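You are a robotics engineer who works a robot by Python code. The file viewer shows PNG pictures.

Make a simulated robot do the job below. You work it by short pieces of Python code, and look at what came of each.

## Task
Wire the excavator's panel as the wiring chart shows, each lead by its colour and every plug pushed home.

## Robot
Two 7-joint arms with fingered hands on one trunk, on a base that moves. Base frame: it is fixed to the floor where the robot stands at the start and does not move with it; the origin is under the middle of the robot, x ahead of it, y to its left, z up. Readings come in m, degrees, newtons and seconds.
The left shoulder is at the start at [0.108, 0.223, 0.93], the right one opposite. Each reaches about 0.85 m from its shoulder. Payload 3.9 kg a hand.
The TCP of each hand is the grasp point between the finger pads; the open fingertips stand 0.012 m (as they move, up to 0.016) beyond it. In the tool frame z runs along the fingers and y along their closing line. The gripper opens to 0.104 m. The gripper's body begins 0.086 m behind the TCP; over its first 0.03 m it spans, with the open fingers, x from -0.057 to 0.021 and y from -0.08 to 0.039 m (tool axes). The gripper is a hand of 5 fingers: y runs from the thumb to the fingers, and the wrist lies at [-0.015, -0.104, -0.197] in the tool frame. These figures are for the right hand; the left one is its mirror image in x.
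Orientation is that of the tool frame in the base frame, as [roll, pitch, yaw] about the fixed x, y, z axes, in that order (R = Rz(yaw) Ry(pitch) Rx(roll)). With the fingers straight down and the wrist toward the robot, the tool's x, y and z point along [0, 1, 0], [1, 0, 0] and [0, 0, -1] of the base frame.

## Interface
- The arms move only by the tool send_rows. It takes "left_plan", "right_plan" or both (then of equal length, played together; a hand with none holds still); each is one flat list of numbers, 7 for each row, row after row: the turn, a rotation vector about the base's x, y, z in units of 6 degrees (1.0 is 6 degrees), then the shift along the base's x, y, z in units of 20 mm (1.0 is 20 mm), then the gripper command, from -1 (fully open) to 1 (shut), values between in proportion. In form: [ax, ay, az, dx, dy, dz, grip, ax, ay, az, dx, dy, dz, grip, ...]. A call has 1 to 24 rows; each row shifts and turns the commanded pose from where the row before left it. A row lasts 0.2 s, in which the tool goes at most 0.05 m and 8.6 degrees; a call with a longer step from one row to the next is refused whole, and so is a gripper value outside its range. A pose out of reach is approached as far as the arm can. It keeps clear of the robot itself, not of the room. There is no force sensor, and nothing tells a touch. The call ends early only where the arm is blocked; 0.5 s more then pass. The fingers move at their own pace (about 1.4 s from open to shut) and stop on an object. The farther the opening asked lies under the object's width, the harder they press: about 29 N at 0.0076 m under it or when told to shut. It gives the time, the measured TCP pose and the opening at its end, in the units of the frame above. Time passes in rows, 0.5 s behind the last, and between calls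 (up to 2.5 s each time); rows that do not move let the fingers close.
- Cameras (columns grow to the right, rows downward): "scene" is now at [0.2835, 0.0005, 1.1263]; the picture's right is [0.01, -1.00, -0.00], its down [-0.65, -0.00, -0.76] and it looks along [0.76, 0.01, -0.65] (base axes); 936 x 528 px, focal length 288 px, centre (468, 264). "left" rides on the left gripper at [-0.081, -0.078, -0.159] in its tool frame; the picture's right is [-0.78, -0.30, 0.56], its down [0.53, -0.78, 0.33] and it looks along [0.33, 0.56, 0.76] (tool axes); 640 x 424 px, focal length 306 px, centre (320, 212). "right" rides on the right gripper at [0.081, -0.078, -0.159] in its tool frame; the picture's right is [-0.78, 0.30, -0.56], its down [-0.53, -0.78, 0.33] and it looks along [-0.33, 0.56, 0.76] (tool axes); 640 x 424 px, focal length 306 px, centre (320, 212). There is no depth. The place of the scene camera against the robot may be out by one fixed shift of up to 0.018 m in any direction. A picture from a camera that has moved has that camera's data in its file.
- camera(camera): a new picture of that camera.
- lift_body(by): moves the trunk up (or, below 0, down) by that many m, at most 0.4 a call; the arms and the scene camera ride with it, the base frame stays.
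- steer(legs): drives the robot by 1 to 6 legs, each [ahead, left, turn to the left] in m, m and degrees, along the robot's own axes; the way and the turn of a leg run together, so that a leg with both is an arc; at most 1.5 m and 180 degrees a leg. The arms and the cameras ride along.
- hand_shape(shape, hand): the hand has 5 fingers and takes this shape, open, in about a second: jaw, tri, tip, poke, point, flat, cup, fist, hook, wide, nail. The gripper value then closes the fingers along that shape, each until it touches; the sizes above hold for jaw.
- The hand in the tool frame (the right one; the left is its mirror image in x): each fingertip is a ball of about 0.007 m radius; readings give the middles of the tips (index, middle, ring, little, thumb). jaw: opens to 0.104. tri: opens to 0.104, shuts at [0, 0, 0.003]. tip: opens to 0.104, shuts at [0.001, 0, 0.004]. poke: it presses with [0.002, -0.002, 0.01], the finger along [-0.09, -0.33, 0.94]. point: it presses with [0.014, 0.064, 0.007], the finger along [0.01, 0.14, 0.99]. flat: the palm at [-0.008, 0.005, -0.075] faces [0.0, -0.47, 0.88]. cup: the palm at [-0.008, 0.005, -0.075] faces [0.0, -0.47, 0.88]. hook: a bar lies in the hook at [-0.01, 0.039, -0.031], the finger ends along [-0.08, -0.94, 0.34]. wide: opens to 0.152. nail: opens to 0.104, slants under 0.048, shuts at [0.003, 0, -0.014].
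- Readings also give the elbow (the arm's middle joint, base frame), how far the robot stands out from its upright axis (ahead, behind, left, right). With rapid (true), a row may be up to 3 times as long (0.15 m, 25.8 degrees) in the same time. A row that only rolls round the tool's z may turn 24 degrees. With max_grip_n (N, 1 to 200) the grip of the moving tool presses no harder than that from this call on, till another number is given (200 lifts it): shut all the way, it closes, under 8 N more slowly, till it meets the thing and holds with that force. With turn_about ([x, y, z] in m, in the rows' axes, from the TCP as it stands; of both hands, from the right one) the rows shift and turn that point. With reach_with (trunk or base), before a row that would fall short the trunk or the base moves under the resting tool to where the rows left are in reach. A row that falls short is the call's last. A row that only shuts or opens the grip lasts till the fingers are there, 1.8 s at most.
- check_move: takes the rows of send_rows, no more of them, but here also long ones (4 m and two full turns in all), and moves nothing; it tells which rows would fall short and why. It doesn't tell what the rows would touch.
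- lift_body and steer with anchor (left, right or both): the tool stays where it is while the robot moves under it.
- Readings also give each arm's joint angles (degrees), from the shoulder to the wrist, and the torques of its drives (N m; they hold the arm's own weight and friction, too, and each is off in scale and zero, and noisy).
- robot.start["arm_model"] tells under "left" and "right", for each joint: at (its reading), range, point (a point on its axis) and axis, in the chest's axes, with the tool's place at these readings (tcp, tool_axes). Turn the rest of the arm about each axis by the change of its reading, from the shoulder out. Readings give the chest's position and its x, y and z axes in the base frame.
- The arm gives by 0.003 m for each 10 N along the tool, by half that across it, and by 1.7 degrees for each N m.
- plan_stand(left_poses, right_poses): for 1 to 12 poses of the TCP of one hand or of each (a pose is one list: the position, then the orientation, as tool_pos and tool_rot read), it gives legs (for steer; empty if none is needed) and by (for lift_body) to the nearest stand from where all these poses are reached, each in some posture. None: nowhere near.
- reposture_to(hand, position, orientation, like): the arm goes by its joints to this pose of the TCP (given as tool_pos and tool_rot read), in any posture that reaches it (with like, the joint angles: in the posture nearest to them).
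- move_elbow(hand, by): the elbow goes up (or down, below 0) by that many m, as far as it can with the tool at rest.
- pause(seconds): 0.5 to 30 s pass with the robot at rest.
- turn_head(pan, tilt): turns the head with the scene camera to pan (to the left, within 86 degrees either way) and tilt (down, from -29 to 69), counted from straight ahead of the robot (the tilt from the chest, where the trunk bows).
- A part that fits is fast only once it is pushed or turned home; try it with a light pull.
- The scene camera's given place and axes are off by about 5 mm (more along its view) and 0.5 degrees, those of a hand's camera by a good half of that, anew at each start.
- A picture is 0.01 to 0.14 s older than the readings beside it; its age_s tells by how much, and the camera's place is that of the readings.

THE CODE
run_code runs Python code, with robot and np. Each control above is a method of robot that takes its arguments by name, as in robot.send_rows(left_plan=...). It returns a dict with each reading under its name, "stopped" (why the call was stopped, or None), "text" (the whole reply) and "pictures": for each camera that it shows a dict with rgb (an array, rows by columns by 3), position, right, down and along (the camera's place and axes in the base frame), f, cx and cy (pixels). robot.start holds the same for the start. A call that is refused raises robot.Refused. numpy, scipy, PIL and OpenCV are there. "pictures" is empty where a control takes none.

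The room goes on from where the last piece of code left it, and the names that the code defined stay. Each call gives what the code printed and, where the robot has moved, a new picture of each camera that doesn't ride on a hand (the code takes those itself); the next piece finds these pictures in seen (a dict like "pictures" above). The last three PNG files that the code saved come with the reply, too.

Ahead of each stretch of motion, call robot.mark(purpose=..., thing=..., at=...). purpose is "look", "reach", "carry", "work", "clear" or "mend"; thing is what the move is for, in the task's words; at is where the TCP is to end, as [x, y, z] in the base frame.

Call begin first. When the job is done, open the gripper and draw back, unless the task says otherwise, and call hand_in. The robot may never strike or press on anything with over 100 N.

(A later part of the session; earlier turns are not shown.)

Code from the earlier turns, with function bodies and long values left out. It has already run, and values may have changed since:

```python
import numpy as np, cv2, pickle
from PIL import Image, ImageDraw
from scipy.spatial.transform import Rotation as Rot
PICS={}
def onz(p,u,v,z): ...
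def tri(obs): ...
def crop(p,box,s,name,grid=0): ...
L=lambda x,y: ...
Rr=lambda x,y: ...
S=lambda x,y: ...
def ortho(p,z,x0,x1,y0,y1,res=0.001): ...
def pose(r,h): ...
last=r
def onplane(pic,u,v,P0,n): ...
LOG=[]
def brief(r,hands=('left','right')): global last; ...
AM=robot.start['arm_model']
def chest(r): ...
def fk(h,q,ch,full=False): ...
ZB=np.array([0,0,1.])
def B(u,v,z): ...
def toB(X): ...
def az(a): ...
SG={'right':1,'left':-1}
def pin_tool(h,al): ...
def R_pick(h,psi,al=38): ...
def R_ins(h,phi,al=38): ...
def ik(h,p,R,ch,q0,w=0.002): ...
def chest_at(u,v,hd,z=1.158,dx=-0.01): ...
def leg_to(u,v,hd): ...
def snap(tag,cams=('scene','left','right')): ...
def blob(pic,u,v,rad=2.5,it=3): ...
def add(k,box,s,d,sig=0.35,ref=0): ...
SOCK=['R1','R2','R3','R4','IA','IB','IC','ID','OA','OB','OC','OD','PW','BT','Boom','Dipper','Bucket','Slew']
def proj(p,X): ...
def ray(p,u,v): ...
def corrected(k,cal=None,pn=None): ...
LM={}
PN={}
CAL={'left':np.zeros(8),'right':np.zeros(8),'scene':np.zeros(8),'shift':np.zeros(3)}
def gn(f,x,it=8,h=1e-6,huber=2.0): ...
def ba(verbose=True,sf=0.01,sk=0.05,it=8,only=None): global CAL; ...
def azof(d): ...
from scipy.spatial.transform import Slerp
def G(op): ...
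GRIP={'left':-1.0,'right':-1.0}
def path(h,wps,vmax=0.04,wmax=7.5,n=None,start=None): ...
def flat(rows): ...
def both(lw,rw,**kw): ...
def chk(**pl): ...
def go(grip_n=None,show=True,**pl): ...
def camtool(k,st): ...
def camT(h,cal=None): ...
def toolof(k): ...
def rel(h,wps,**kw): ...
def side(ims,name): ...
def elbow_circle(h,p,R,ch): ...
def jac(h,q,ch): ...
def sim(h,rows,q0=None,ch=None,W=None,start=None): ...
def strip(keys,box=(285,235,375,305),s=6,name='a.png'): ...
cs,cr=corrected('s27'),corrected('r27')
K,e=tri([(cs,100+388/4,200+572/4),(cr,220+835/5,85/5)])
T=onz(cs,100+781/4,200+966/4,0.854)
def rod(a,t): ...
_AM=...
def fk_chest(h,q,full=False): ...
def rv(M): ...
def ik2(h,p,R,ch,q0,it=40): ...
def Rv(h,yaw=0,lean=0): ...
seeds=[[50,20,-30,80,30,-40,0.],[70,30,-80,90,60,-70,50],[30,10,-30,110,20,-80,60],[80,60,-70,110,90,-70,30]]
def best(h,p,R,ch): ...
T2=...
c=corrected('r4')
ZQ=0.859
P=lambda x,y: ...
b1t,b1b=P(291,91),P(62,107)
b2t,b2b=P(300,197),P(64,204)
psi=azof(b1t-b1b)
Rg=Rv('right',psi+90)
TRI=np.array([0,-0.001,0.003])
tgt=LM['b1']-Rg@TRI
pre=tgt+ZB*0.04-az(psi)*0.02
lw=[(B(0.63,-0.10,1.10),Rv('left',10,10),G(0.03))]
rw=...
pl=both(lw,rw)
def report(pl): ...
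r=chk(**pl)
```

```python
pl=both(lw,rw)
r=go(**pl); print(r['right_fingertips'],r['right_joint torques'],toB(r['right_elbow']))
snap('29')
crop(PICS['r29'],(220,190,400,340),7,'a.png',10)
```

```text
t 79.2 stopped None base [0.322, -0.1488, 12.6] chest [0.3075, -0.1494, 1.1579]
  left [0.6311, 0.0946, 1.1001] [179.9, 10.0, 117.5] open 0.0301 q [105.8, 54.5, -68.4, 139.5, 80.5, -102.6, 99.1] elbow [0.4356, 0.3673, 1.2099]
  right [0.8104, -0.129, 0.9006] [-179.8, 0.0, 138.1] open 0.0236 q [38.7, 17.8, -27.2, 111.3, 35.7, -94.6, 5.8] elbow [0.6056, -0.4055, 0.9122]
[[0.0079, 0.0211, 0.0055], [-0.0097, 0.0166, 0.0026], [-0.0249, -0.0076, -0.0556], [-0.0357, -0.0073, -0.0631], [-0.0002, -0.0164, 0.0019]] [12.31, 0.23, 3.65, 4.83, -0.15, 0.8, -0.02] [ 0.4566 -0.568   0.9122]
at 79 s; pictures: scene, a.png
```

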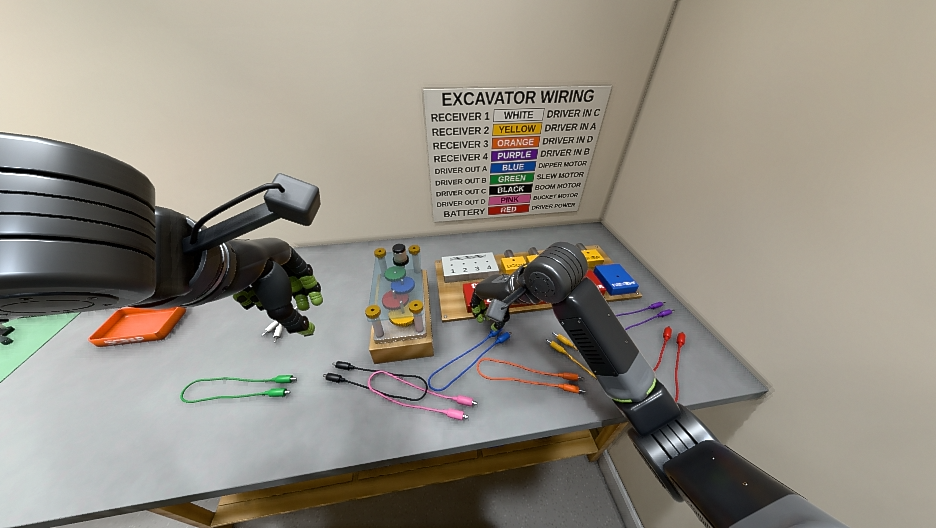

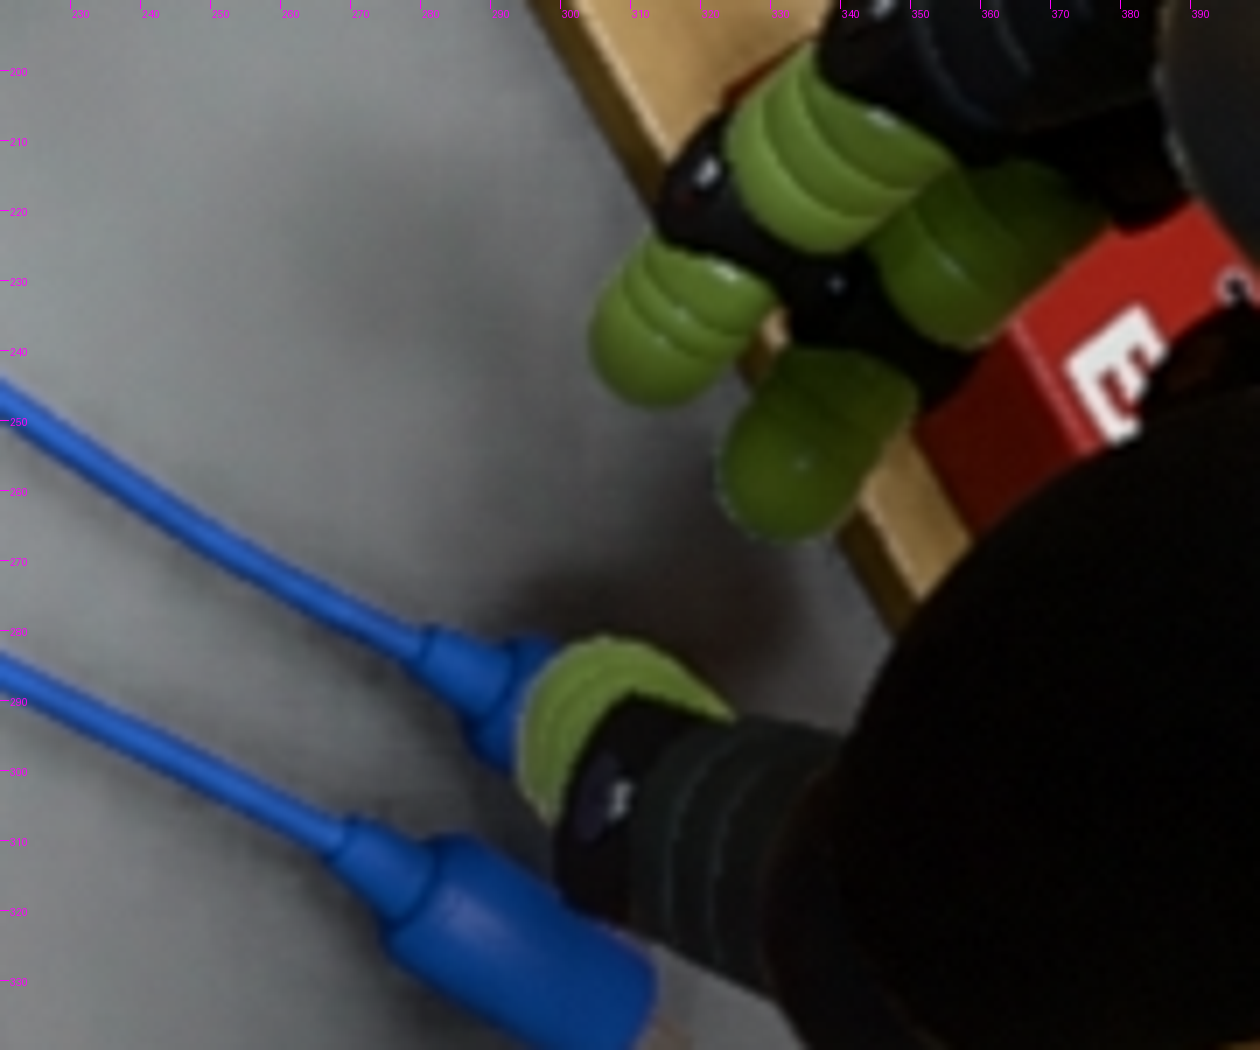

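```python
c=corrected('r29'); P=lambda x,y:onz(c,220+x/7,190+y/7,ZQ); t,R=toolof('r29')
e1,e2=P(421,648),P(347,838); f=az(psi)
print(R.T@(e1-t),R.T@(e2-t),R.T@(LM['b1']-f*0.024-t),R.T@(LM['b2']-az(-63.9)*0.024-t),t,pose(last,'right')[0])
b1=e1+f*0.024; y=R[:,1]
d=b1-t; d[2]=0.8585-(t[2]+pose(last,'right')[0][2])/2   # TCP over the plug's centre
th=-0.017
w=[(d-f*0.024+y*(-0.0118-th)+ZB*0.012,None,None,0.014),(d-f*0.024+y*(-0.0118-th)+ZB*0.005,None,None,0.007),(d-f*0.022+y*(-0.021-th)+ZB*0.005,None,None,0.006),(d+y*(-0.0172-th)+ZB*0.004,None,None,0.008),(d+y*(-0.0172-th),None,None,0.005)]
rows=rel('right',w); print(len(rows))
r=go(right=rows); print(r['right_fingertips'],r['right_joint torques'])
snap('30',('scene','right'))
crop(PICS['r30'],(240,200,380,340),7,'a.png',10)
```

```text
[ 0.0034 -0.0013  0.0423] [ 0.0029 -0.0214  0.0423] [ 0.0041 -0.0021  0.043 ] [ 0.0043 -0.0231  0.043 ] [ 0.811  -0.1283  0.9013] [ 0.8104 -0.129   0.9006]
10
t 81.7 stopped None base [0.322, -0.1488, 12.6] chest [0.3065, -0.1514, 1.1583]
  right [0.8245, -0.1438, 0.861] [-179.8, 0.1, 138.2] open 0.0231 q [34.9, 20.2, -26.7, 107.4, 35.9, -87.3, 1.7] elbow [0.5945, -0.4252, 0.9012]
[[0.0086, 0.0181, 0.0044], [-0.0083, 0.0174, 0.004], [-0.0259, -0.0073, -0.0552], [-0.0352, -0.0085, -0.0618], [0.0005, -0.021, 0.003]] [9.12, 2.47, 2.92, 2.52, -0.5, 0.23, -0.16]
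at 82 s; pictures: scene, a.png
```

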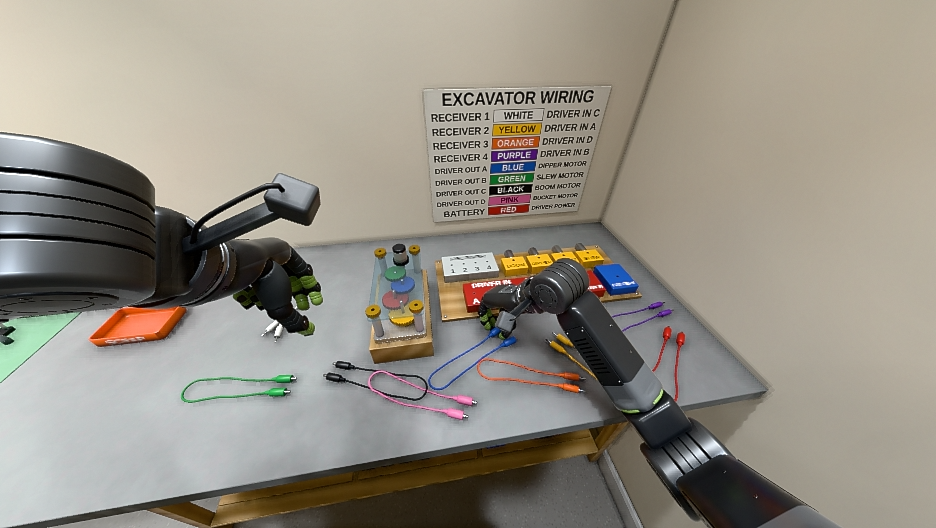

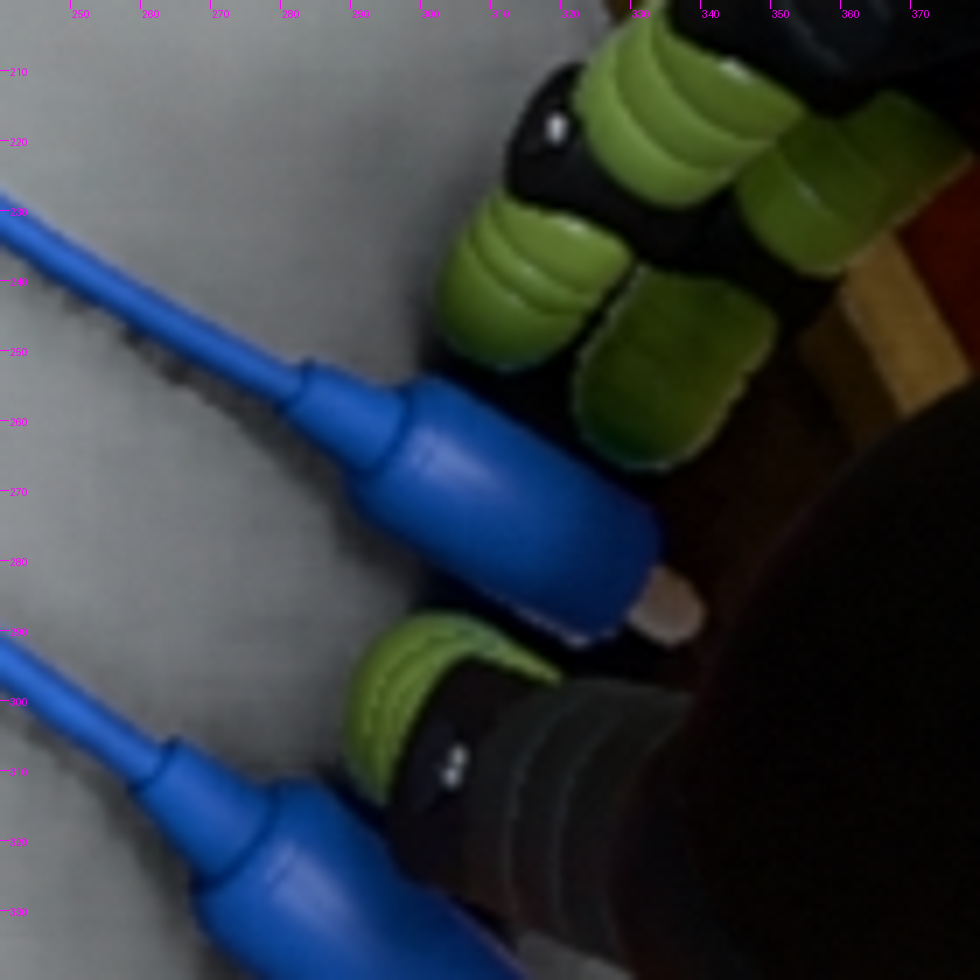

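```python
r=go(right=np.array([[0,0,0,0,0,0,1.0]]),grip_n=7); print(r['right_fingertips'])
snap('31',('right',))
robot.mark(purpose='carry',thing='blue lead',at=(pose(last,'right')[0]+ZB*0.25).tolist())
r=go(right=rel('right',[(ZB*0.03,None,None,0.008),(ZB*0.25,None,None,0.018)])); print(r['right_fingertips'])
snap('32')
strip(['r31','r32'],(270,225,360,305),8)
crop(PICS['s32'],(400,230,600,420),6,'b.png',10)
crop(PICS['l32'],(320,0,640,212),4,'c.png',10)
```

```text
t 82.4 stopped None base [0.322, -0.1488, 12.6] chest [0.3065, -0.1516, 1.1582]
  right [0.8245, -0.1434, 0.8623] [-179.9, 0.1, 138.2] open 0.0126 q [34.9, 20.2, -26.7, 107.4, 35.9, -87.3, 1.7] elbow [0.5944, -0.4239, 0.901]
[[0.0089, 0.0121, 0.0037], [-0.0093, 0.0109, 0.0033], [-0.0259, -0.0073, -0.0552], [-0.0352, -0.0085, -0.0618], [-0.0008, -0.0162, 0.0035]]
t 86.3 stopped None base [0.322, -0.1488, 12.6] chest [0.3078, -0.1505, 1.1584]
  right [0.8262, -0.1451, 1.1079] [180.0, -0.2, 138.0] open 0.008 q [77.3, 28.7, -38.7, 103.9, 66.2, -101.4, 21.8] elbow [0.7066, -0.4408, 1.0929]
[[0.009, 0.0099, 0.0046], [-0.009, 0.01, 0.0036], [-0.0252, -0.0054, -0.0655], [-0.0363, -0.0053, -0.0699], [0.0005, -0.0144, 0.0032]]
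at 87 s; pictures: scene, a.png, b.png, c.png
```

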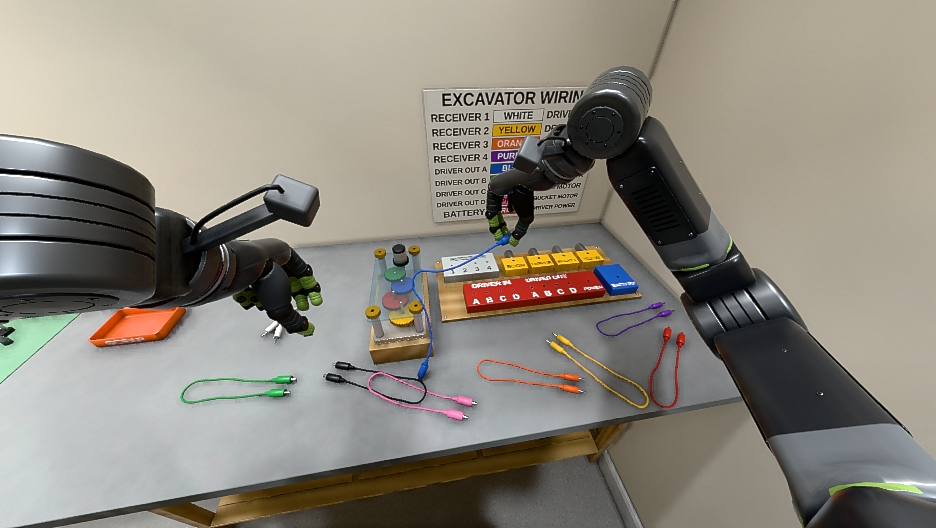

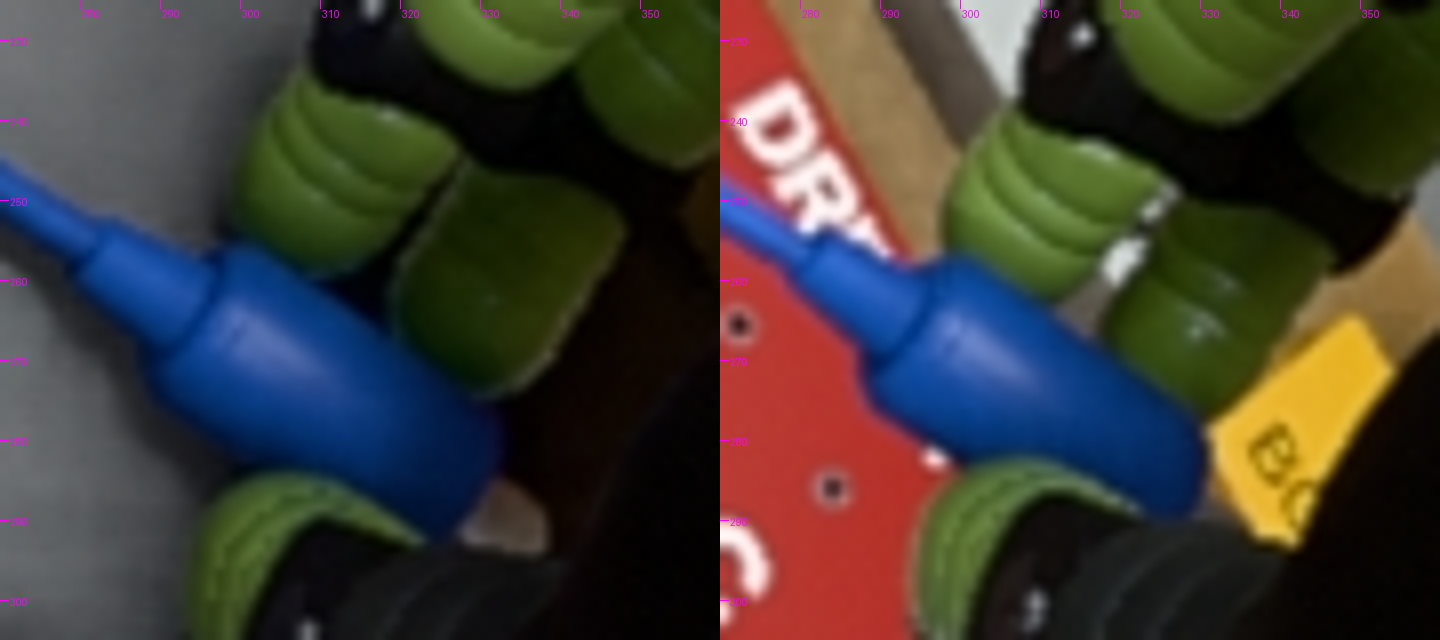

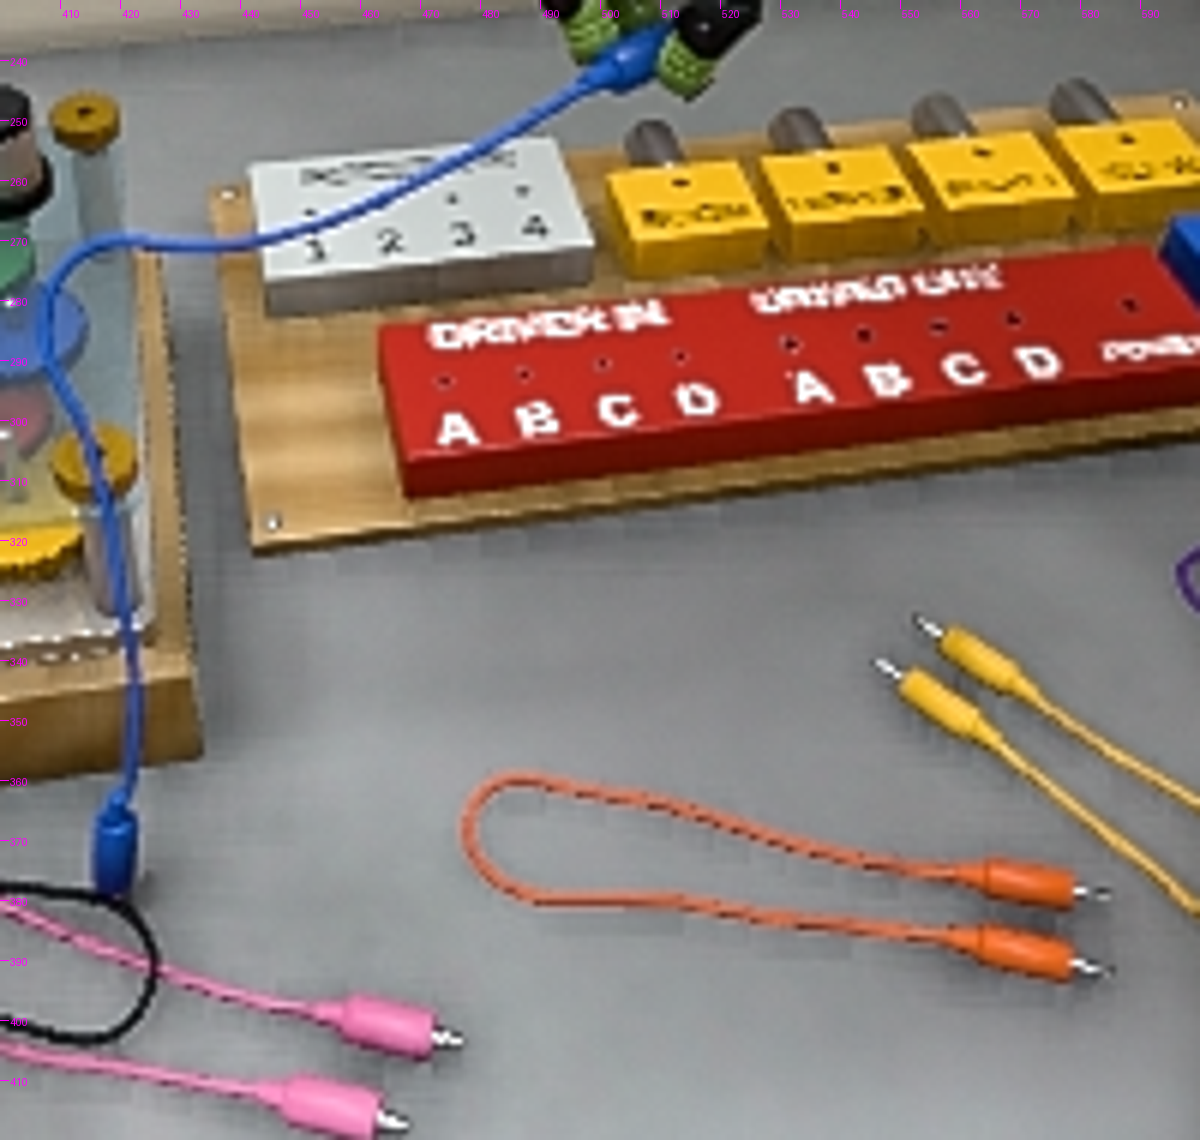

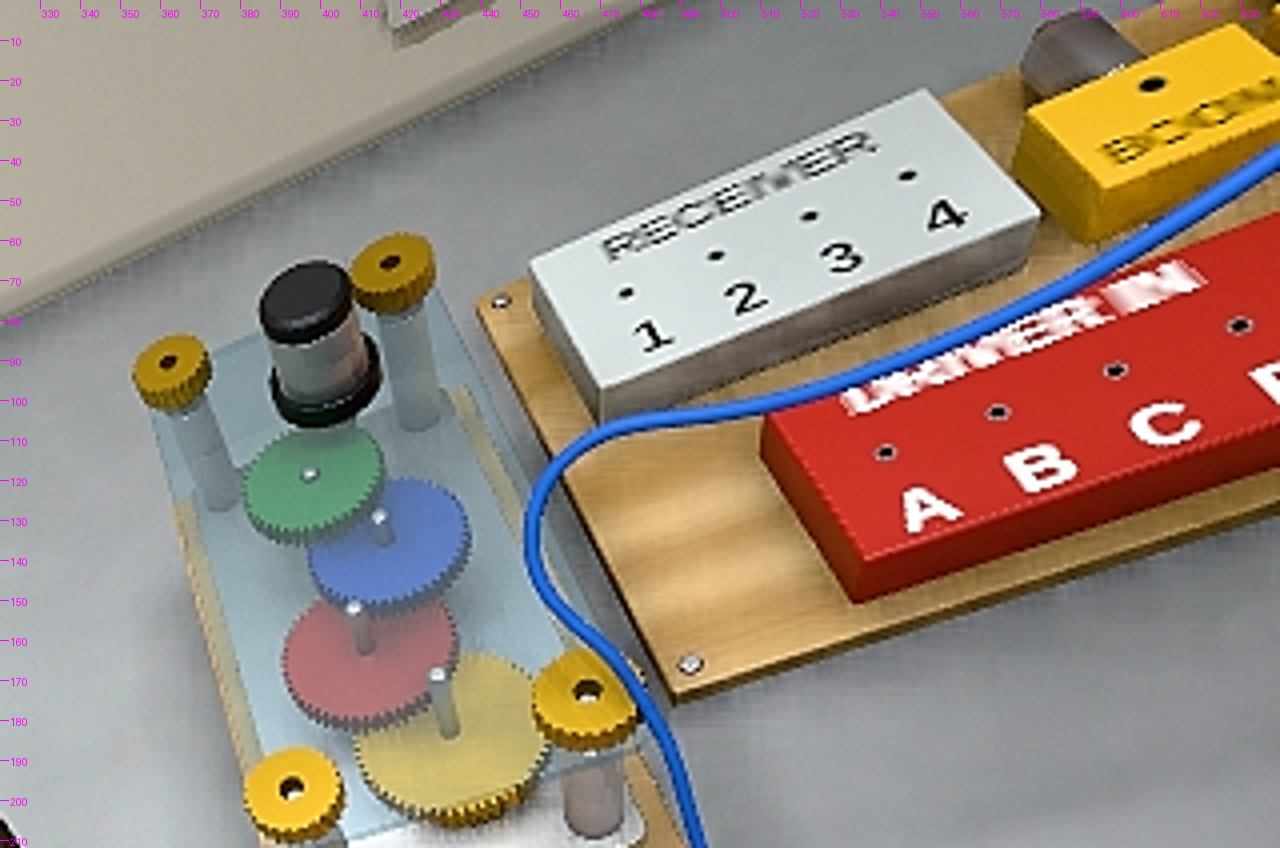

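```python
crop(PICS['l32'],(0,0,640,424),2,'a.png',20)
crop(PICS['r32'],(0,0,640,424),2,'b.png',20)
crop(PICS['s32'],(395,340,445,395),14,'c.png',5)
```

```text
at 87 s; pictures: a.png, b.png, c.png
```

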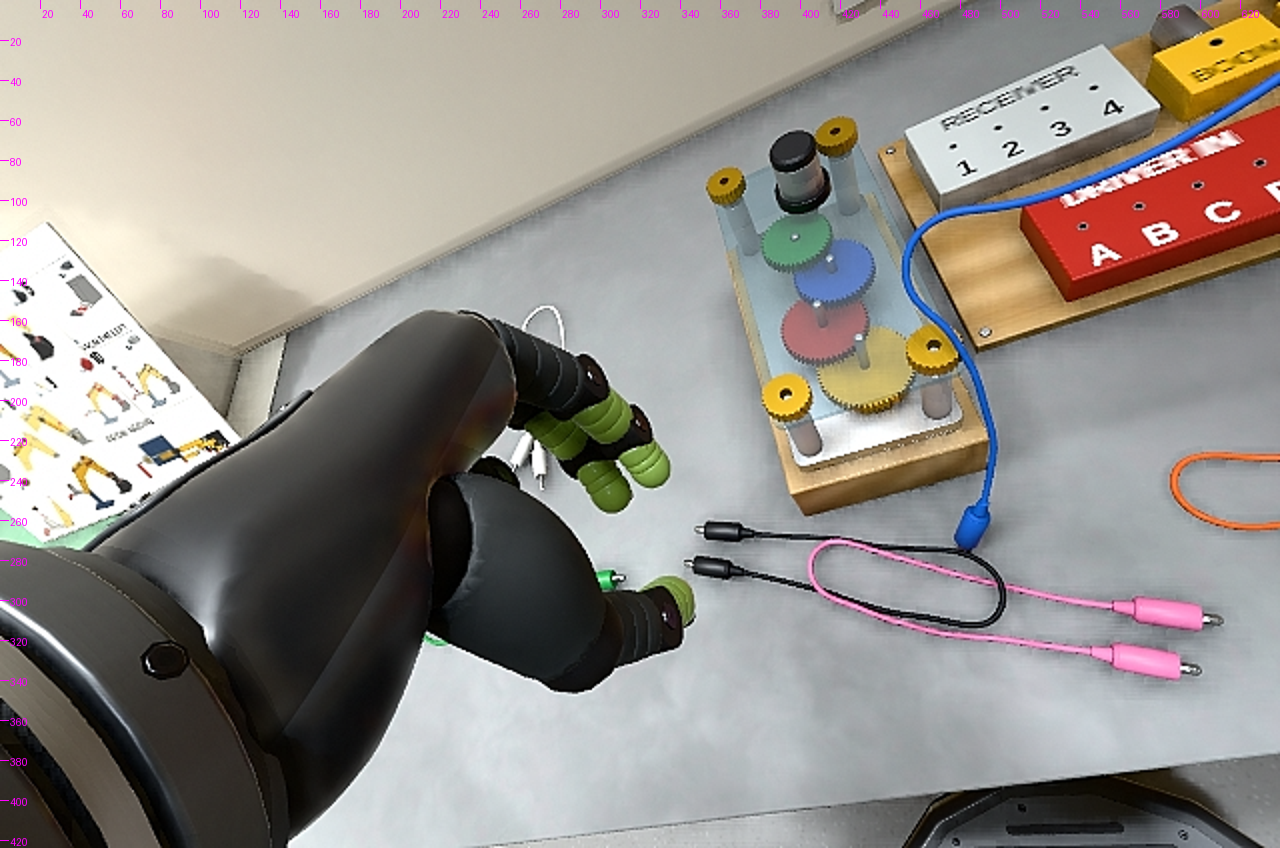

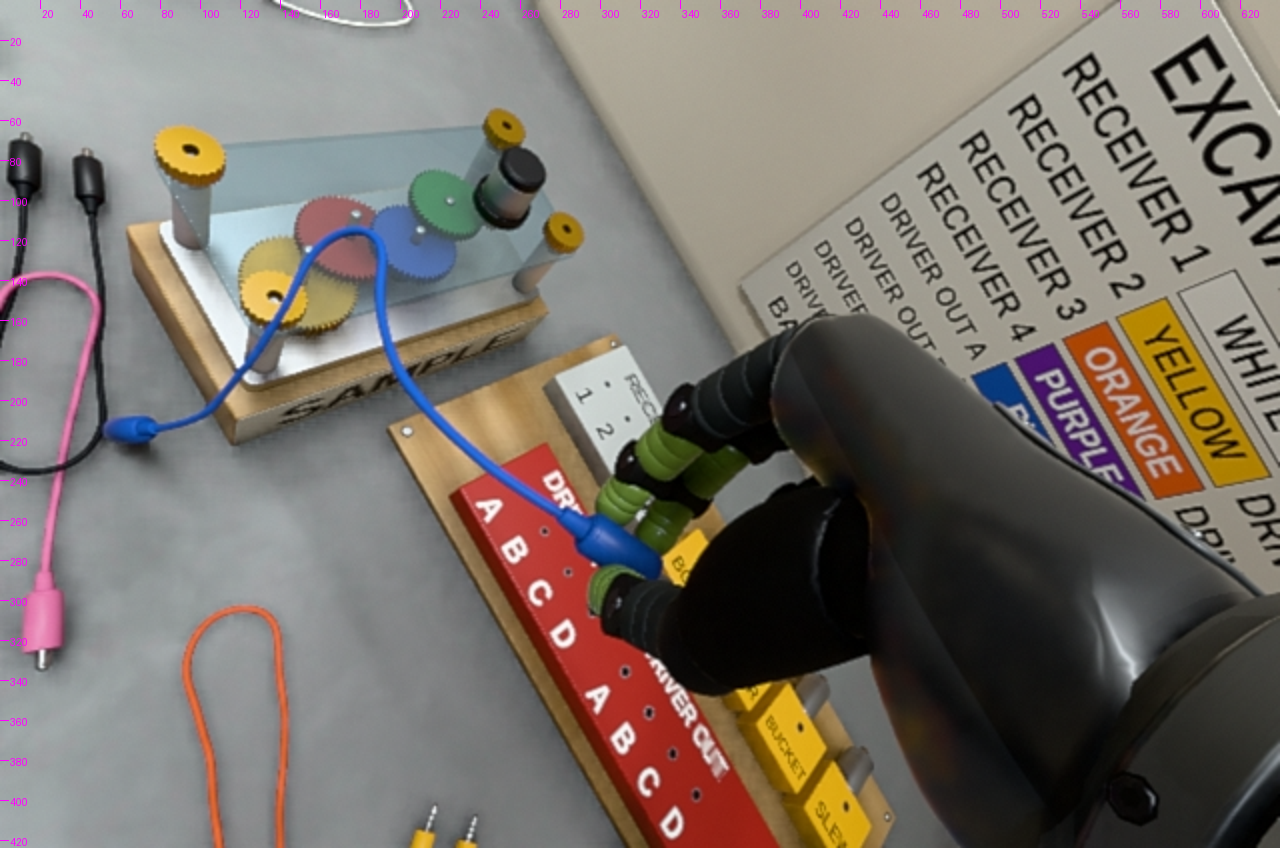

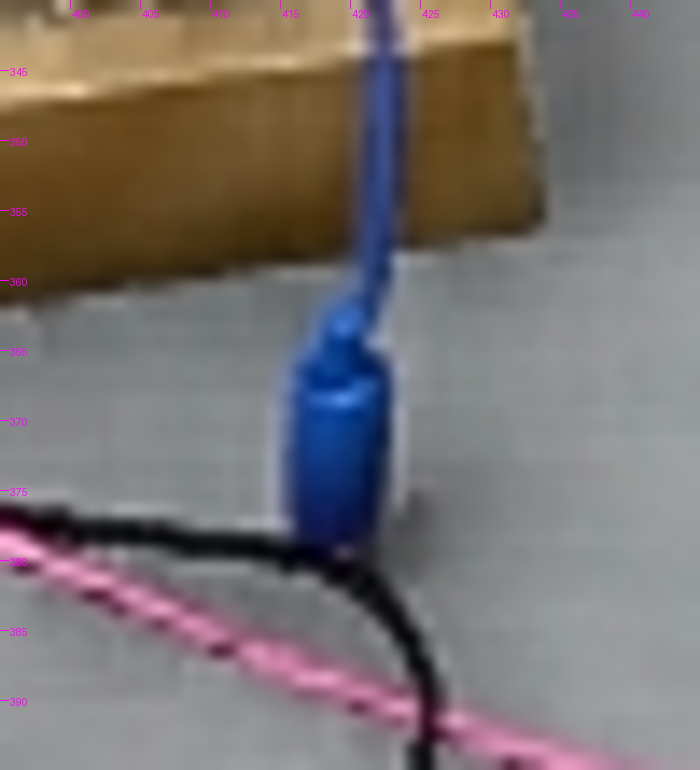

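```python
cs,cl,cr=corrected('s32'),corrected('l32'),corrected('r32')
X,e=tri([(cs,395+338/14,340+455/14),(cl,972/2,527/2),(cr,126/2,430/2)]); print('centre',toB(X),e)
X2,e=tri([(cs,395+346/14,340+320/14),(cl,981/2,505/2),(cr,152/2,430/2)]); print('boot',toB(X2),e)
def bluepts(p):
    a=p['rgb'].astype(int); m=(a[...,2]>a[...,0]+60)&(a[...,2]>a[...,1]+35)&(a[...,0]<90); return m
import scipy.ndimage as ndi
DL,DR=[ndi.distance_transform_edt(~bluepts(p)) for p in (cl,cr)]
for x,y in [(560,100),(480,150),(380,205),(260,241),(120,241),(48,300),(50,365),(100,465),(122,580),(134,700),(128,780)]:
    o,d=ray(cs,400+x/6,230+y/6); s=np.arange(0.3,0.65,0.001); Pp=o+np.outer(s,d)
    def samp(D,p):
        uv=proj(p,Pp); return ndi.map_coordinates(D,[uv[:,1]-.5,uv[:,0]-.5],order=1,cval=99)
    a,b=samp(DL,cl),samp(DR,cr); i=np.where((np.minimum(a,50)*0.5+b)<=(np.minimum(a,50)*0.5+b).min()+0.3)[0]
    print((x,y),toB(Pp[i[0]]).round(3),toB(Pp[i[-1]]).round(3),a[i[0]].round(1),b[i[0]].round(1))
side([crop(PICS['l32'],(465,240,515,290),14,'c.png',5),crop(PICS['r32'],(40,190,90,240),14,'c.png',5)],'c.png')
```

```text
centre [ 0.6703 -0.2161  0.8675] [array([ 1.8, -0.7]), array([-1.8,  1.3]), array([-0.3, -1.1])]
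boot [ 0.6787 -0.2227  0.8828] [array([3.7, 0.1]), array([-3. ,  0.5]), array([-1.7, -3.6])]
(560, 100) [ 0.727 -0.357  1.102] [ 0.733 -0.359  1.098] 99.0 0.3
(480, 150) [ 0.744 -0.34   1.074] [ 0.744 -0.34   1.074] 12.9 10.0
(380, 205) [ 0.723 -0.308  1.076] [ 0.728 -0.308  1.072] 0.0 0.0
(260, 241) [ 0.734 -0.275  1.059] [ 0.738 -0.276  1.056] 0.0 0.2
(120, 241) [ 0.743 -0.237  1.057] [ 0.763 -0.236  1.041] 0.2 0.0
(48, 300) [ 0.789 -0.21   0.998] [ 0.851 -0.205  0.943] 0.9 0.0
(50, 365) [ 0.802 -0.206  0.956] [ 0.812 -0.205  0.947] 1.8 0.0
(100, 465) [ 0.736 -0.222  0.975] [ 0.738 -0.222  0.973] 10.2 0.2
(122, 580) [ 0.723 -0.224  0.935] [ 0.725 -0.224  0.933] 15.2 0.1
(134, 700) [ 0.711 -0.223  0.889] [ 0.713 -0.223  0.886] 17.6 0.3
(128, 780) [ 0.671 -0.22   0.905] [ 0.673 -0.22   0.901] 0.0 3.8
at 87 s; pictures: c.png
```

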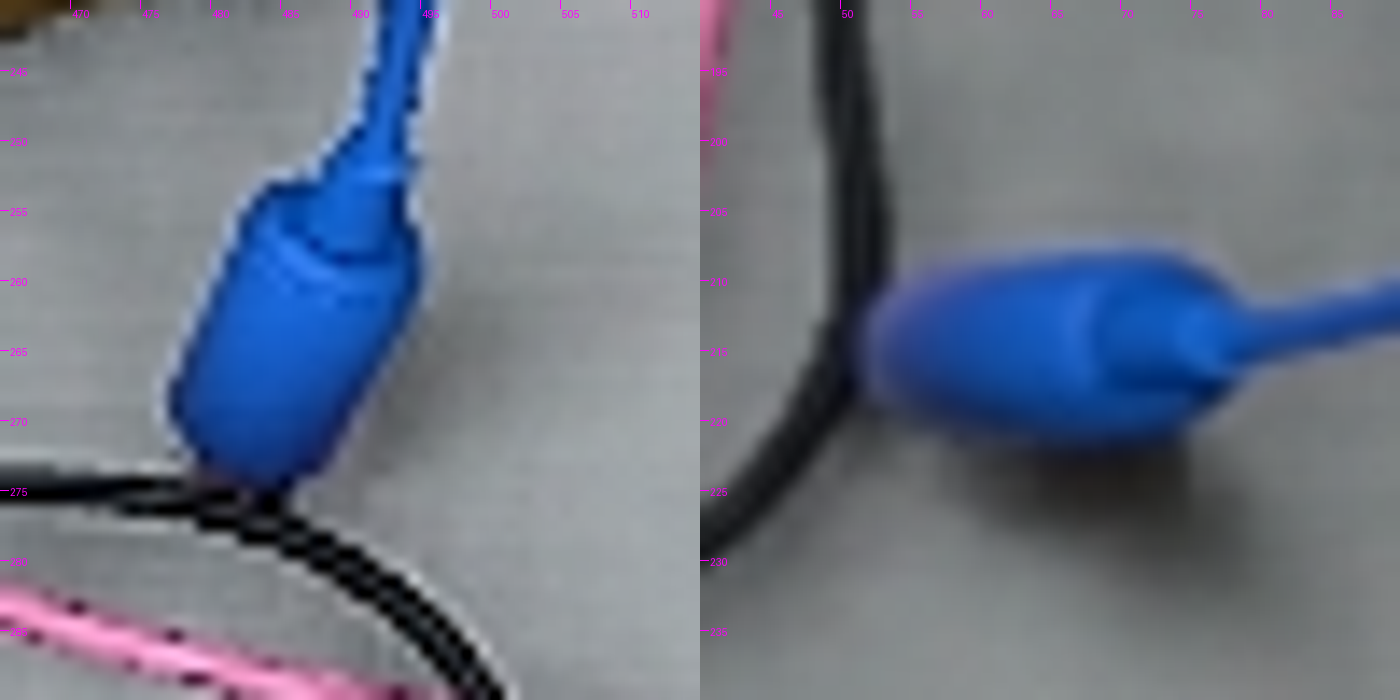

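```python
FILLED=set()
def detect(k,names=None,search=3.0):
    c=corrected(k); g=PICS[k]['rgb'].astype(float).max(2); out={}
    for n in (names or SOCK+['kFL','kFR','kBL','kBR']):
        if n in FILLED or n=='BT' and 'BTok' not in LM: continue
        X=LM[n]; dv=X-c['position']; z=dv@c['along']
        if z<0.05: continue
        u,v=proj(c,X); rho=0.0022 if n[0] in 'RI' else 0.003
        ring=proj(c,X+rho*np.stack([np.cos(np.arange(12)*np.pi/6),np.sin(np.arange(12)*np.pi/6),np.zeros(12)],1))-[u,v]
        rr=np.linalg.norm(ring,axis=1); rad=rr.max()+0.9
        if rr.min()<0.45 or not(rad+6<u<g.shape[1]-rad-6 and rad+6<v<g.shape[0]-rad-6): continue
        gs=ndi.gaussian_filter(g[int(v)-12:int(v)+13,int(u)-12:int(u)+13],max(0.6,rr.min()*0.5)) if (12<u<g.shape[1]-13 and 12<v<g.shape[0]-13) else None
        if gs is None: continue
        yy,xx=np.mgrid[-12:13,-12:13]; m=np.hypot(xx+int(u)+.5-u,yy+int(v)+.5-v)<search
        i=np.argmin(np.where(m,gs,1e9)); u1,v1=xx.ravel()[i]+int(u)+.5,yy.ravel()[i]+int(v)+.5
        u2,v2=blob(PICS[k],u1,v1,rad)
        S=lambda f:ndi.map_coordinates(g,[v2+ring[:,1]*f-.5,u2+ring[:,0]*f-.5],order=1)
        f=max(1.9,2.2/rr.min()); outer=S(f); cen=S(0)[0]
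        if outer.min()>cen+0.45*(np.median(outer)-cen) and cen<0.8*np.median(outer) and np.median(outer)>60 and np.hypot(u2-u,v2-v)<search: out[n]=(u2,v2)
    return out
def localize(k,verbose=True,store=True):
    PN.pop(k,None); det=detect(k)
    for rnd in range(2):
        if len(det)==0: break
        ns=list(det); X=np.array([LM[n] for n in ns]); uv=np.array([det[n] for n in ns])
        f=lambda x:np.r_[((proj(corrected(k,CAL,x),X)-uv)/0.2).ravel(),x[:3]/0.0007,x[3:]/np.radians(0.09)]
        x,res,J=gn(f,np.zeros(6),6,huber=1.5); PN[k]=x
        e=np.linalg.norm(proj(corrected(k),X)-uv,axis=1)
        if rnd==0: det=detect(k,search=1.6)
    if len(det):
        det={n:det[n] for n,ee in zip(ns,e) if ee<0.8}
        if verbose: print(k,len(det),'marks rms',np.sqrt((e[e<0.8]**2).mean()).round(2),'pn',(x[:3]*1000).round(1),np.degrees(x[3:]).round(2))
        DET[k]=det
    elif verbose: print(k,'no marks')
    return corrected(k)
DET={}
DIM={'sig':dict(rb=0.006,lb=0.026,lp=0.0142,rp=0.00175,lc=0.010,r1=0.0042,r2=0.003),'pow':dict(rb=0.007,lb=0.027,lp=0.0095,rp=0.00275,lc=0.010,r1=0.0047,r2=0.0033)}
def outline(c,C,d,kind):
    D=DIM[kind]; a=np.cross(d,[0.3,0.5,0.8]); a/=np.linalg.norm(a); b=np.cross(d,a); th=np.arange(32)*np.pi/16; circ=np.outer(np.cos(th),a)+np.outer(np.sin(th),b); h=D['lb']/2
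    parts=[[(h,D['rb']),(-h+0.001,D['rb']),(-h,D['rb']-0.001)],[(h,D['rp']),(h+D['lp']-0.001,D['rp']),(h+D['lp'],D['rp']*0.55)],[(-h,D['r1']),(-h-D['lc'],D['r2'])]]
    out=[]
    for p in parts:
        uv=proj(c,np.vstack([C+d*s+circ*r for s,r in p])).astype(np.float32); out.append(uv[cv2.convexHull(uv,returnPoints=False).ravel()])
    return out
def overlay(k,C,d,kind,half=25,s=10,marks=(),centre=None,draw=True):
    c=corrected(k); u,v=proj(c,C if centre is None else centre); box=(int(u)-half,int(v)-half,int(u)+half,int(v)+half); im=crop(PICS[k],box,s,'/tmp/x.png',5 if half<35 else 10); dr=ImageDraw.Draw(im)
    if draw:
        for o in outline(c,C,d,kind):
            q=[tuple((p-box[:2])*s) for p in o]; dr.line(q+q[:1],fill=(0,255,255),width=1)
    for m in marks:
        x,y=(proj(c,m)-box[:2])*s; dr.line([(x-6,y),(x+6,y)],fill=(0,255,0)); dr.line([(x,y-6),(x,y+6)],fill=(0,255,0))
    return im
snap('33')
cs,cl,cr=[localize(k) for k in ('s33','l33','r33')]
side([crop(PICS['s33'],(400,350,440,390),13,'c.png',5),crop(PICS['l33'],(465,243,505,283),13,'c.png',5),crop(PICS['r33'],(45,195,85,235),13,'c.png',5)],'c.png')
```

```text
s33 20 marks rms 0.18 pn [-0.2  0.  -0.1] [-0.02 -0.    0.  ]
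l33 12 marks rms 0.16 pn [ 0.2 -0.8 -0.4] [0.04 0.02 0.1 ]
r33 15 marks rms 0.31 pn [-0.5 -0.7 -0.3] [-0.07  0.01  0.04]
at 87 s; pictures: c.png
```

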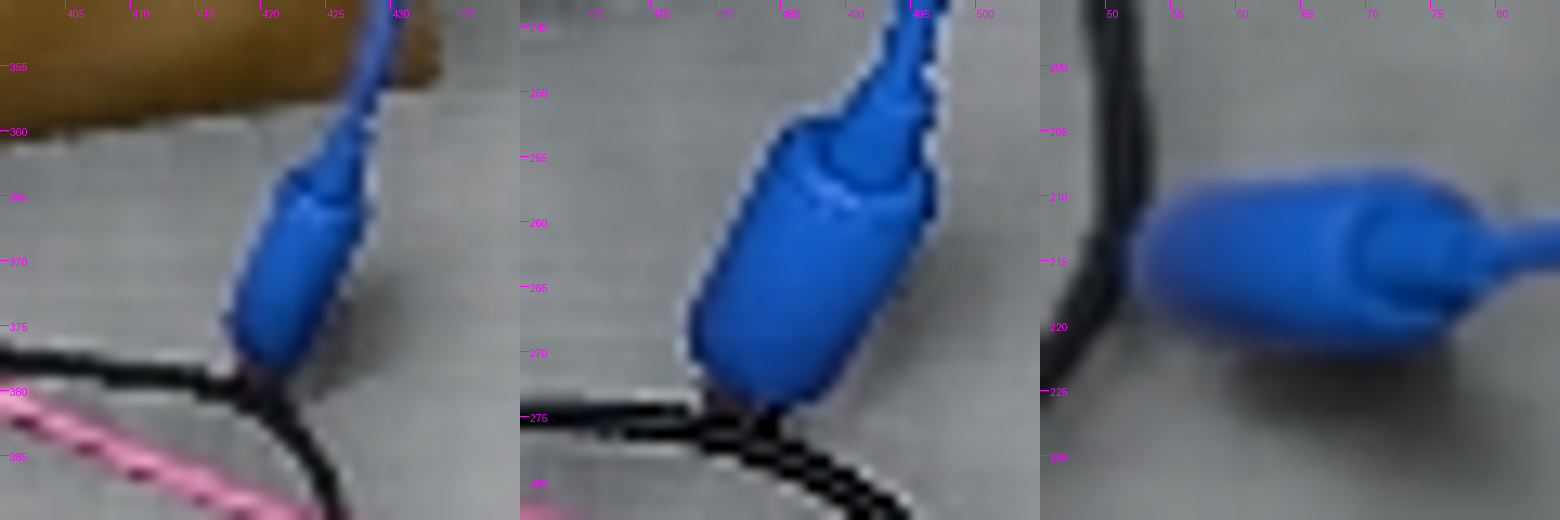

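```python
HUE={'blue':(216,22),'yellow':(45,12),'orange':(18,12),'purple':(275,25),'green':(135,22),'pink':(328,20),'red':(2,14)}
KIND={c:'sig' for c in('white','yellow','orange','purple')}; KIND.update({c:'pow' for c in('blue','green','black','pink','red')})
def hsv(c):
    o=cv2.cvtColor(np.float32(c).reshape(-1,1,3)/255,cv2.COLOR_RGB2HSV).reshape(-1,3); return o[:,0],o[:,1],o[:,2]
def isclass(c,col):
    H,S,V=hsv(c)
    if col=='white': return (S<0.22)&(V>0.33)
    if col=='black': return V<0.36
    if col=='finger': return (np.abs(H-84)<20)&(S>0.3)
    h,w=HUE[col]; return (np.abs((H-h+180)%360-180)<w)&(S>0.28)&(V>0.10)
def frame(d):
    a=np.cross(d,[0.3,0.5,0.8]); a/=np.linalg.norm(a); return a,np.cross(d,a)
def contour_pts(c,C,d,kind,parts):
    D=DIM[kind]; h=D['lb']/2; v=C-c['position']; v/=np.linalg.norm(v); n=np.cross(d,v); n/=np.linalg.norm(n); m=np.cross(n,d); m=m if m@v>0 else -m  # m: away from camera
    out=[]
    def sides(s0,s1,r0,r1,k,tag):
        for f in np.linspace(0,1,k):
            for sg in(-1,1): out.append((s0+f*(s1-s0),sg*n*(r0+f*(r1-r0)),d,sg*n,tag))
    def arc(s,r,sgn,tag,ths):
        side_=m*(1 if sgn*(d@v)<0 else -1)
        for t in np.radians(ths):
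            rad=side_*np.cos(t)+n*np.sin(t); out.append((s,rad*r,np.cross(d,rad),d*sgn+rad*0.5,tag))
    if 'b' in parts:
        sides(-h+0.0025,h-0.0015,D['rb'],D['rb'],12,'b')
        arc(h,D['rb'],1,'f',[-65,-52,-40,40,52,65] if d@v<0.55 else [-65,-45,-25,0,25,45,65]); arc(-h+0.0006,D['rb']-0.0003,-1,'b',[-65,-52,52,65])
    if 'c' in parts: sides(-h-0.004,-h-D['lc']+0.001,D['r1']*.6+D['r2']*.4,D['r2'],4,'c')
    if 'p' in parts:
        s0=h+0.0015+max(0,(D['rb']*(d@v)/max(np.sqrt(1-(d@v)**2),0.05)))
        if s0<h+D['lp']-0.002: sides(s0,h+D['lp']-0.002,D['rp'],D['rp'],6,'p')
    return out
def fitplug(keys,C,d,col,parts='bc',pts=(),prior=None,R0=2.5,verbose=True):
    kind=KIND[col]; d=d/np.linalg.norm(d); C=np.array(C,float); cams={k:corrected(k) for k in keys}; ims={k:ndi.gaussian_filter(PICS[k]['rgb'].astype(np.float32),(0.5,0.5,0)) for k in keys}
    def samp(k,uv): return np.stack([ndi.map_coordinates(ims[k][...,j],[uv[...,1]-.5,uv[...,0]-.5],order=1,mode='nearest') for j in range(3)],-1)
    for Rs in (R0,R0*0.7,1.3,1.0,1.0):
        ob=[]
        for k,c in cams.items():
            cp=contour_pts(c,C,d,kind,parts); s=np.array([x[0] for x in cp]); off=np.array([x[1] for x in cp]); X=C+np.outer(s,d)+off; uv=proj(c,X); tag=np.array([x[4] for x in cp])
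            tg=proj(c,X+1e-4*np.array([x[2] for x in cp]))-uv; nn=np.stack([-tg[:,1],tg[:,0]],1); nn/=np.linalg.norm(nn,axis=1)[:,None]+1e-12
            nn*=np.sign(np.sum(nn*(proj(c,X+1e-4*np.array([x[3] for x in cp]))-uv),1))[:,None]
            ts=np.arange(-Rs-0.5,Rs+0.51,0.125); prof=samp(k,uv[:,None]+ts[None,:,None]*nn[:,None]); g=np.linalg.norm(prof[:,8:]-prof[:,:-8],axis=2); tm=ts[4:-4]
            i=np.argmax(g*np.exp(-tm**2/(2*(1.3*Rs)**2)),1); gi=g[np.arange(len(g)),i]
            w=np.clip(g-0.7*gi[:,None],0,None)*(np.abs(tm[None]-tm[i][:,None])<0.8); t=(w*tm).sum(1)/(w.sum(1)+1e-9); e=uv+t[:,None]*nn
            ins,outs=samp(k,e-1.3*nn),samp(k,e+1.5*nn)
            ok=(gi>14)&(i>0)&(i<len(tm)-1)&(isclass(ins,col)|(tag=='p'))&~isclass(outs,'finger')&~isclass(ins,'finger')
            if k[0]!='s' or True: ok&=(outs.max(1)>38)|(tag=='f')
            ob.append((c,s[ok],off[ok],e[ok],nn[ok],np.where(tag[ok]=='b',0.35,0.5)))
        a,b=frame(d); C0,d0=C,d
        def un(x): dd=d0+a*x[3]+b*x[4]; return C0+x[:3],dd/np.linalg.norm(dd)
        def f(x):
            Cc,dd=un(x); r=[np.sum((proj(c,Cc+np.outer(s,dd)+off)-e)*nn,1)/sg for c,s,off,e,nn,sg in ob]
            for k,s,u,v in pts: r.append((proj(cams[k],Cc+dd*s)-[u,v])/0.25)
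            if prior: r.append(np.atleast_1d(prior(Cc,dd)))
            return np.concatenate(r+[x[:3]/0.01,x[3:]/0.3])
        x,res,J=gn(f,np.zeros(5),4,huber=1.0); C,d=un(x)
    cov=np.linalg.inv(J.T@J)
    if verbose: print('fit n',[len(o[1]) for o in ob],'rms',np.sqrt((res**2).mean()).round(2),'C',toB(C),'d',toB(d).round(3),'sd mm',(np.sqrt(np.diag(cov)[:3])*1000).round(2),'deg',np.degrees(np.sqrt(np.diag(cov)[3:])).round(1))
    return C,d
X,e=tri([(cs,400+295/13,350+275/13),(cl,465+(810-520)/13,243+262/13),(cr,45+(1310-1040)/13,195+262/13)]); print(e)
X2,e=tri([(cs,400+348/13,350+130/13),(cl,465+(895-520)/13,243+100/13),(cr,45+(1470-1040)/13,195+255/13)]); print(e)
C,d=fitplug(['s33','l33','r33'],X,X-X2,'blue')
print('beta',np.degrees(np.arcsin(-d[2])),'psi',azof(d),'tip',toB(C+d*0.023))
side([overlay(k,C,d,'pow',20,13) for k in ('s33','l33','r33')],'c.png')
```

```text
[array([ 0.1, -0.2]), array([-0.3,  0.3]), array([-0. ,  0.1])]
[array([0.1, 0.5]), array([ 0.2, -0.9]), array([-0.3, -0.5])]
fit n [43, 43, 37] rms 0.7 C [ 0.6712 -0.2201  0.8691] d [-0.271  0.405 -0.873] sd mm [0.11 0.09 0.29] deg [0.6 0.3]
beta 60.84183575741221 psi 123.74265877952563 tip [ 0.665  -0.2108  0.849 ]
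at 87 s; pictures: x.png, c.png
```

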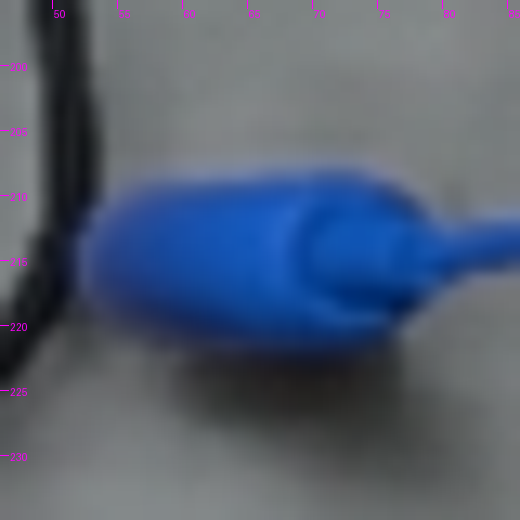

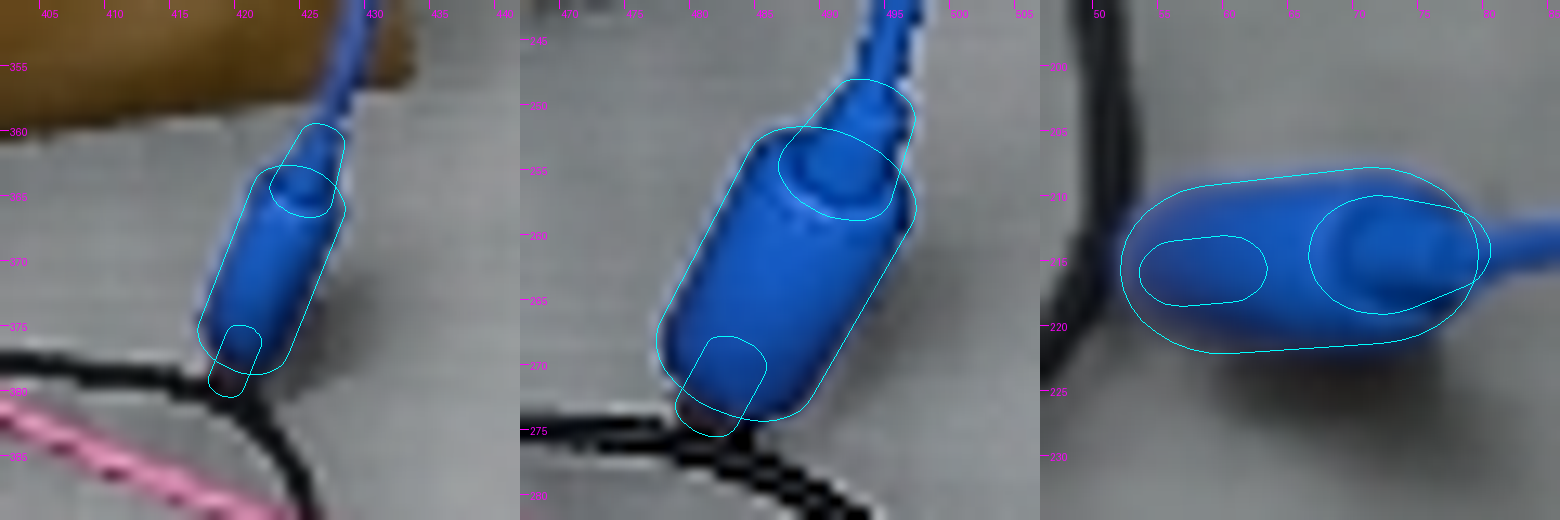

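```python
import functools
_crop=crop
def crop(p,box,s,name=None,grid=0):
    class _N: pass
    im=Image.fromarray(p['rgb']).crop(box); im=im.resize((int(im.width*s),int(im.height*s)),Image.BICUBIC)
    if grid:
        d=ImageDraw.Draw(im)
        for x in range((box[0]//grid+1)*grid,box[2],grid):
            d.line([((x-box[0])*s,0),((x-box[0])*s,8)],fill=(255,0,255)); d.text(((x-box[0])*s+2,8),str(x),fill=(255,0,255))
        for y in range((box[1]//grid+1)*grid,box[3],grid):
            d.line([(0,(y-box[1])*s),(8,(y-box[1])*s)],fill=(255,0,255)); d.text((10,(y-box[1])*s-4),str(y),fill=(255,0,255))
    if name and not name.startswith('/tmp'): im.save(name)
    return im
rows=rel('right',[(B(0.0,-0.13,0.012),None,None,0.013)]); report({'right':rows})
r=go(right=rows); print(r['right_fingertips'])
snap('34')
side([crop(PICS['s34'],(400,220,620,420),3.5,None,20),crop(PICS['l34'],(400,60,640,340),2.5,None,20)],'a.png')
side([crop(PICS['r34'],(0,60,360,320),2.5,None,20),crop(PICS['r34'],(270,225,360,305),7,None,10)],'b.png')
```

```text
right 12 q [  75.   43.  -30.   99.   75. -101.    6.] elbow end [ 0.49 -0.7   1.1 ] minV -0.695 minZ 1.093 wrist [ 0.66 -0.58  1.32] err 0.0 margin 14.0
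t 89.9 stopped None base [0.322, -0.1488, 12.6] chest [0.3072, -0.1505, 1.1593]
  right [0.864, -0.2685, 1.1198] [180.0, -0.3, 138.3] open 0.0078 q [74.3, 42.5, -29.7, 98.7, 74.5, -101.1, 5.8] elbow [0.676, -0.5184, 1.0957]
[[0.0074, 0.0101, 0.0036], [-0.0084, 0.0087, 0.004], [-0.0252, -0.0045, -0.065], [-0.0363, -0.0053, -0.0699], [0.0005, -0.0144, 0.0032]]
at 90 s; pictures: scene, a.png, b.png
```

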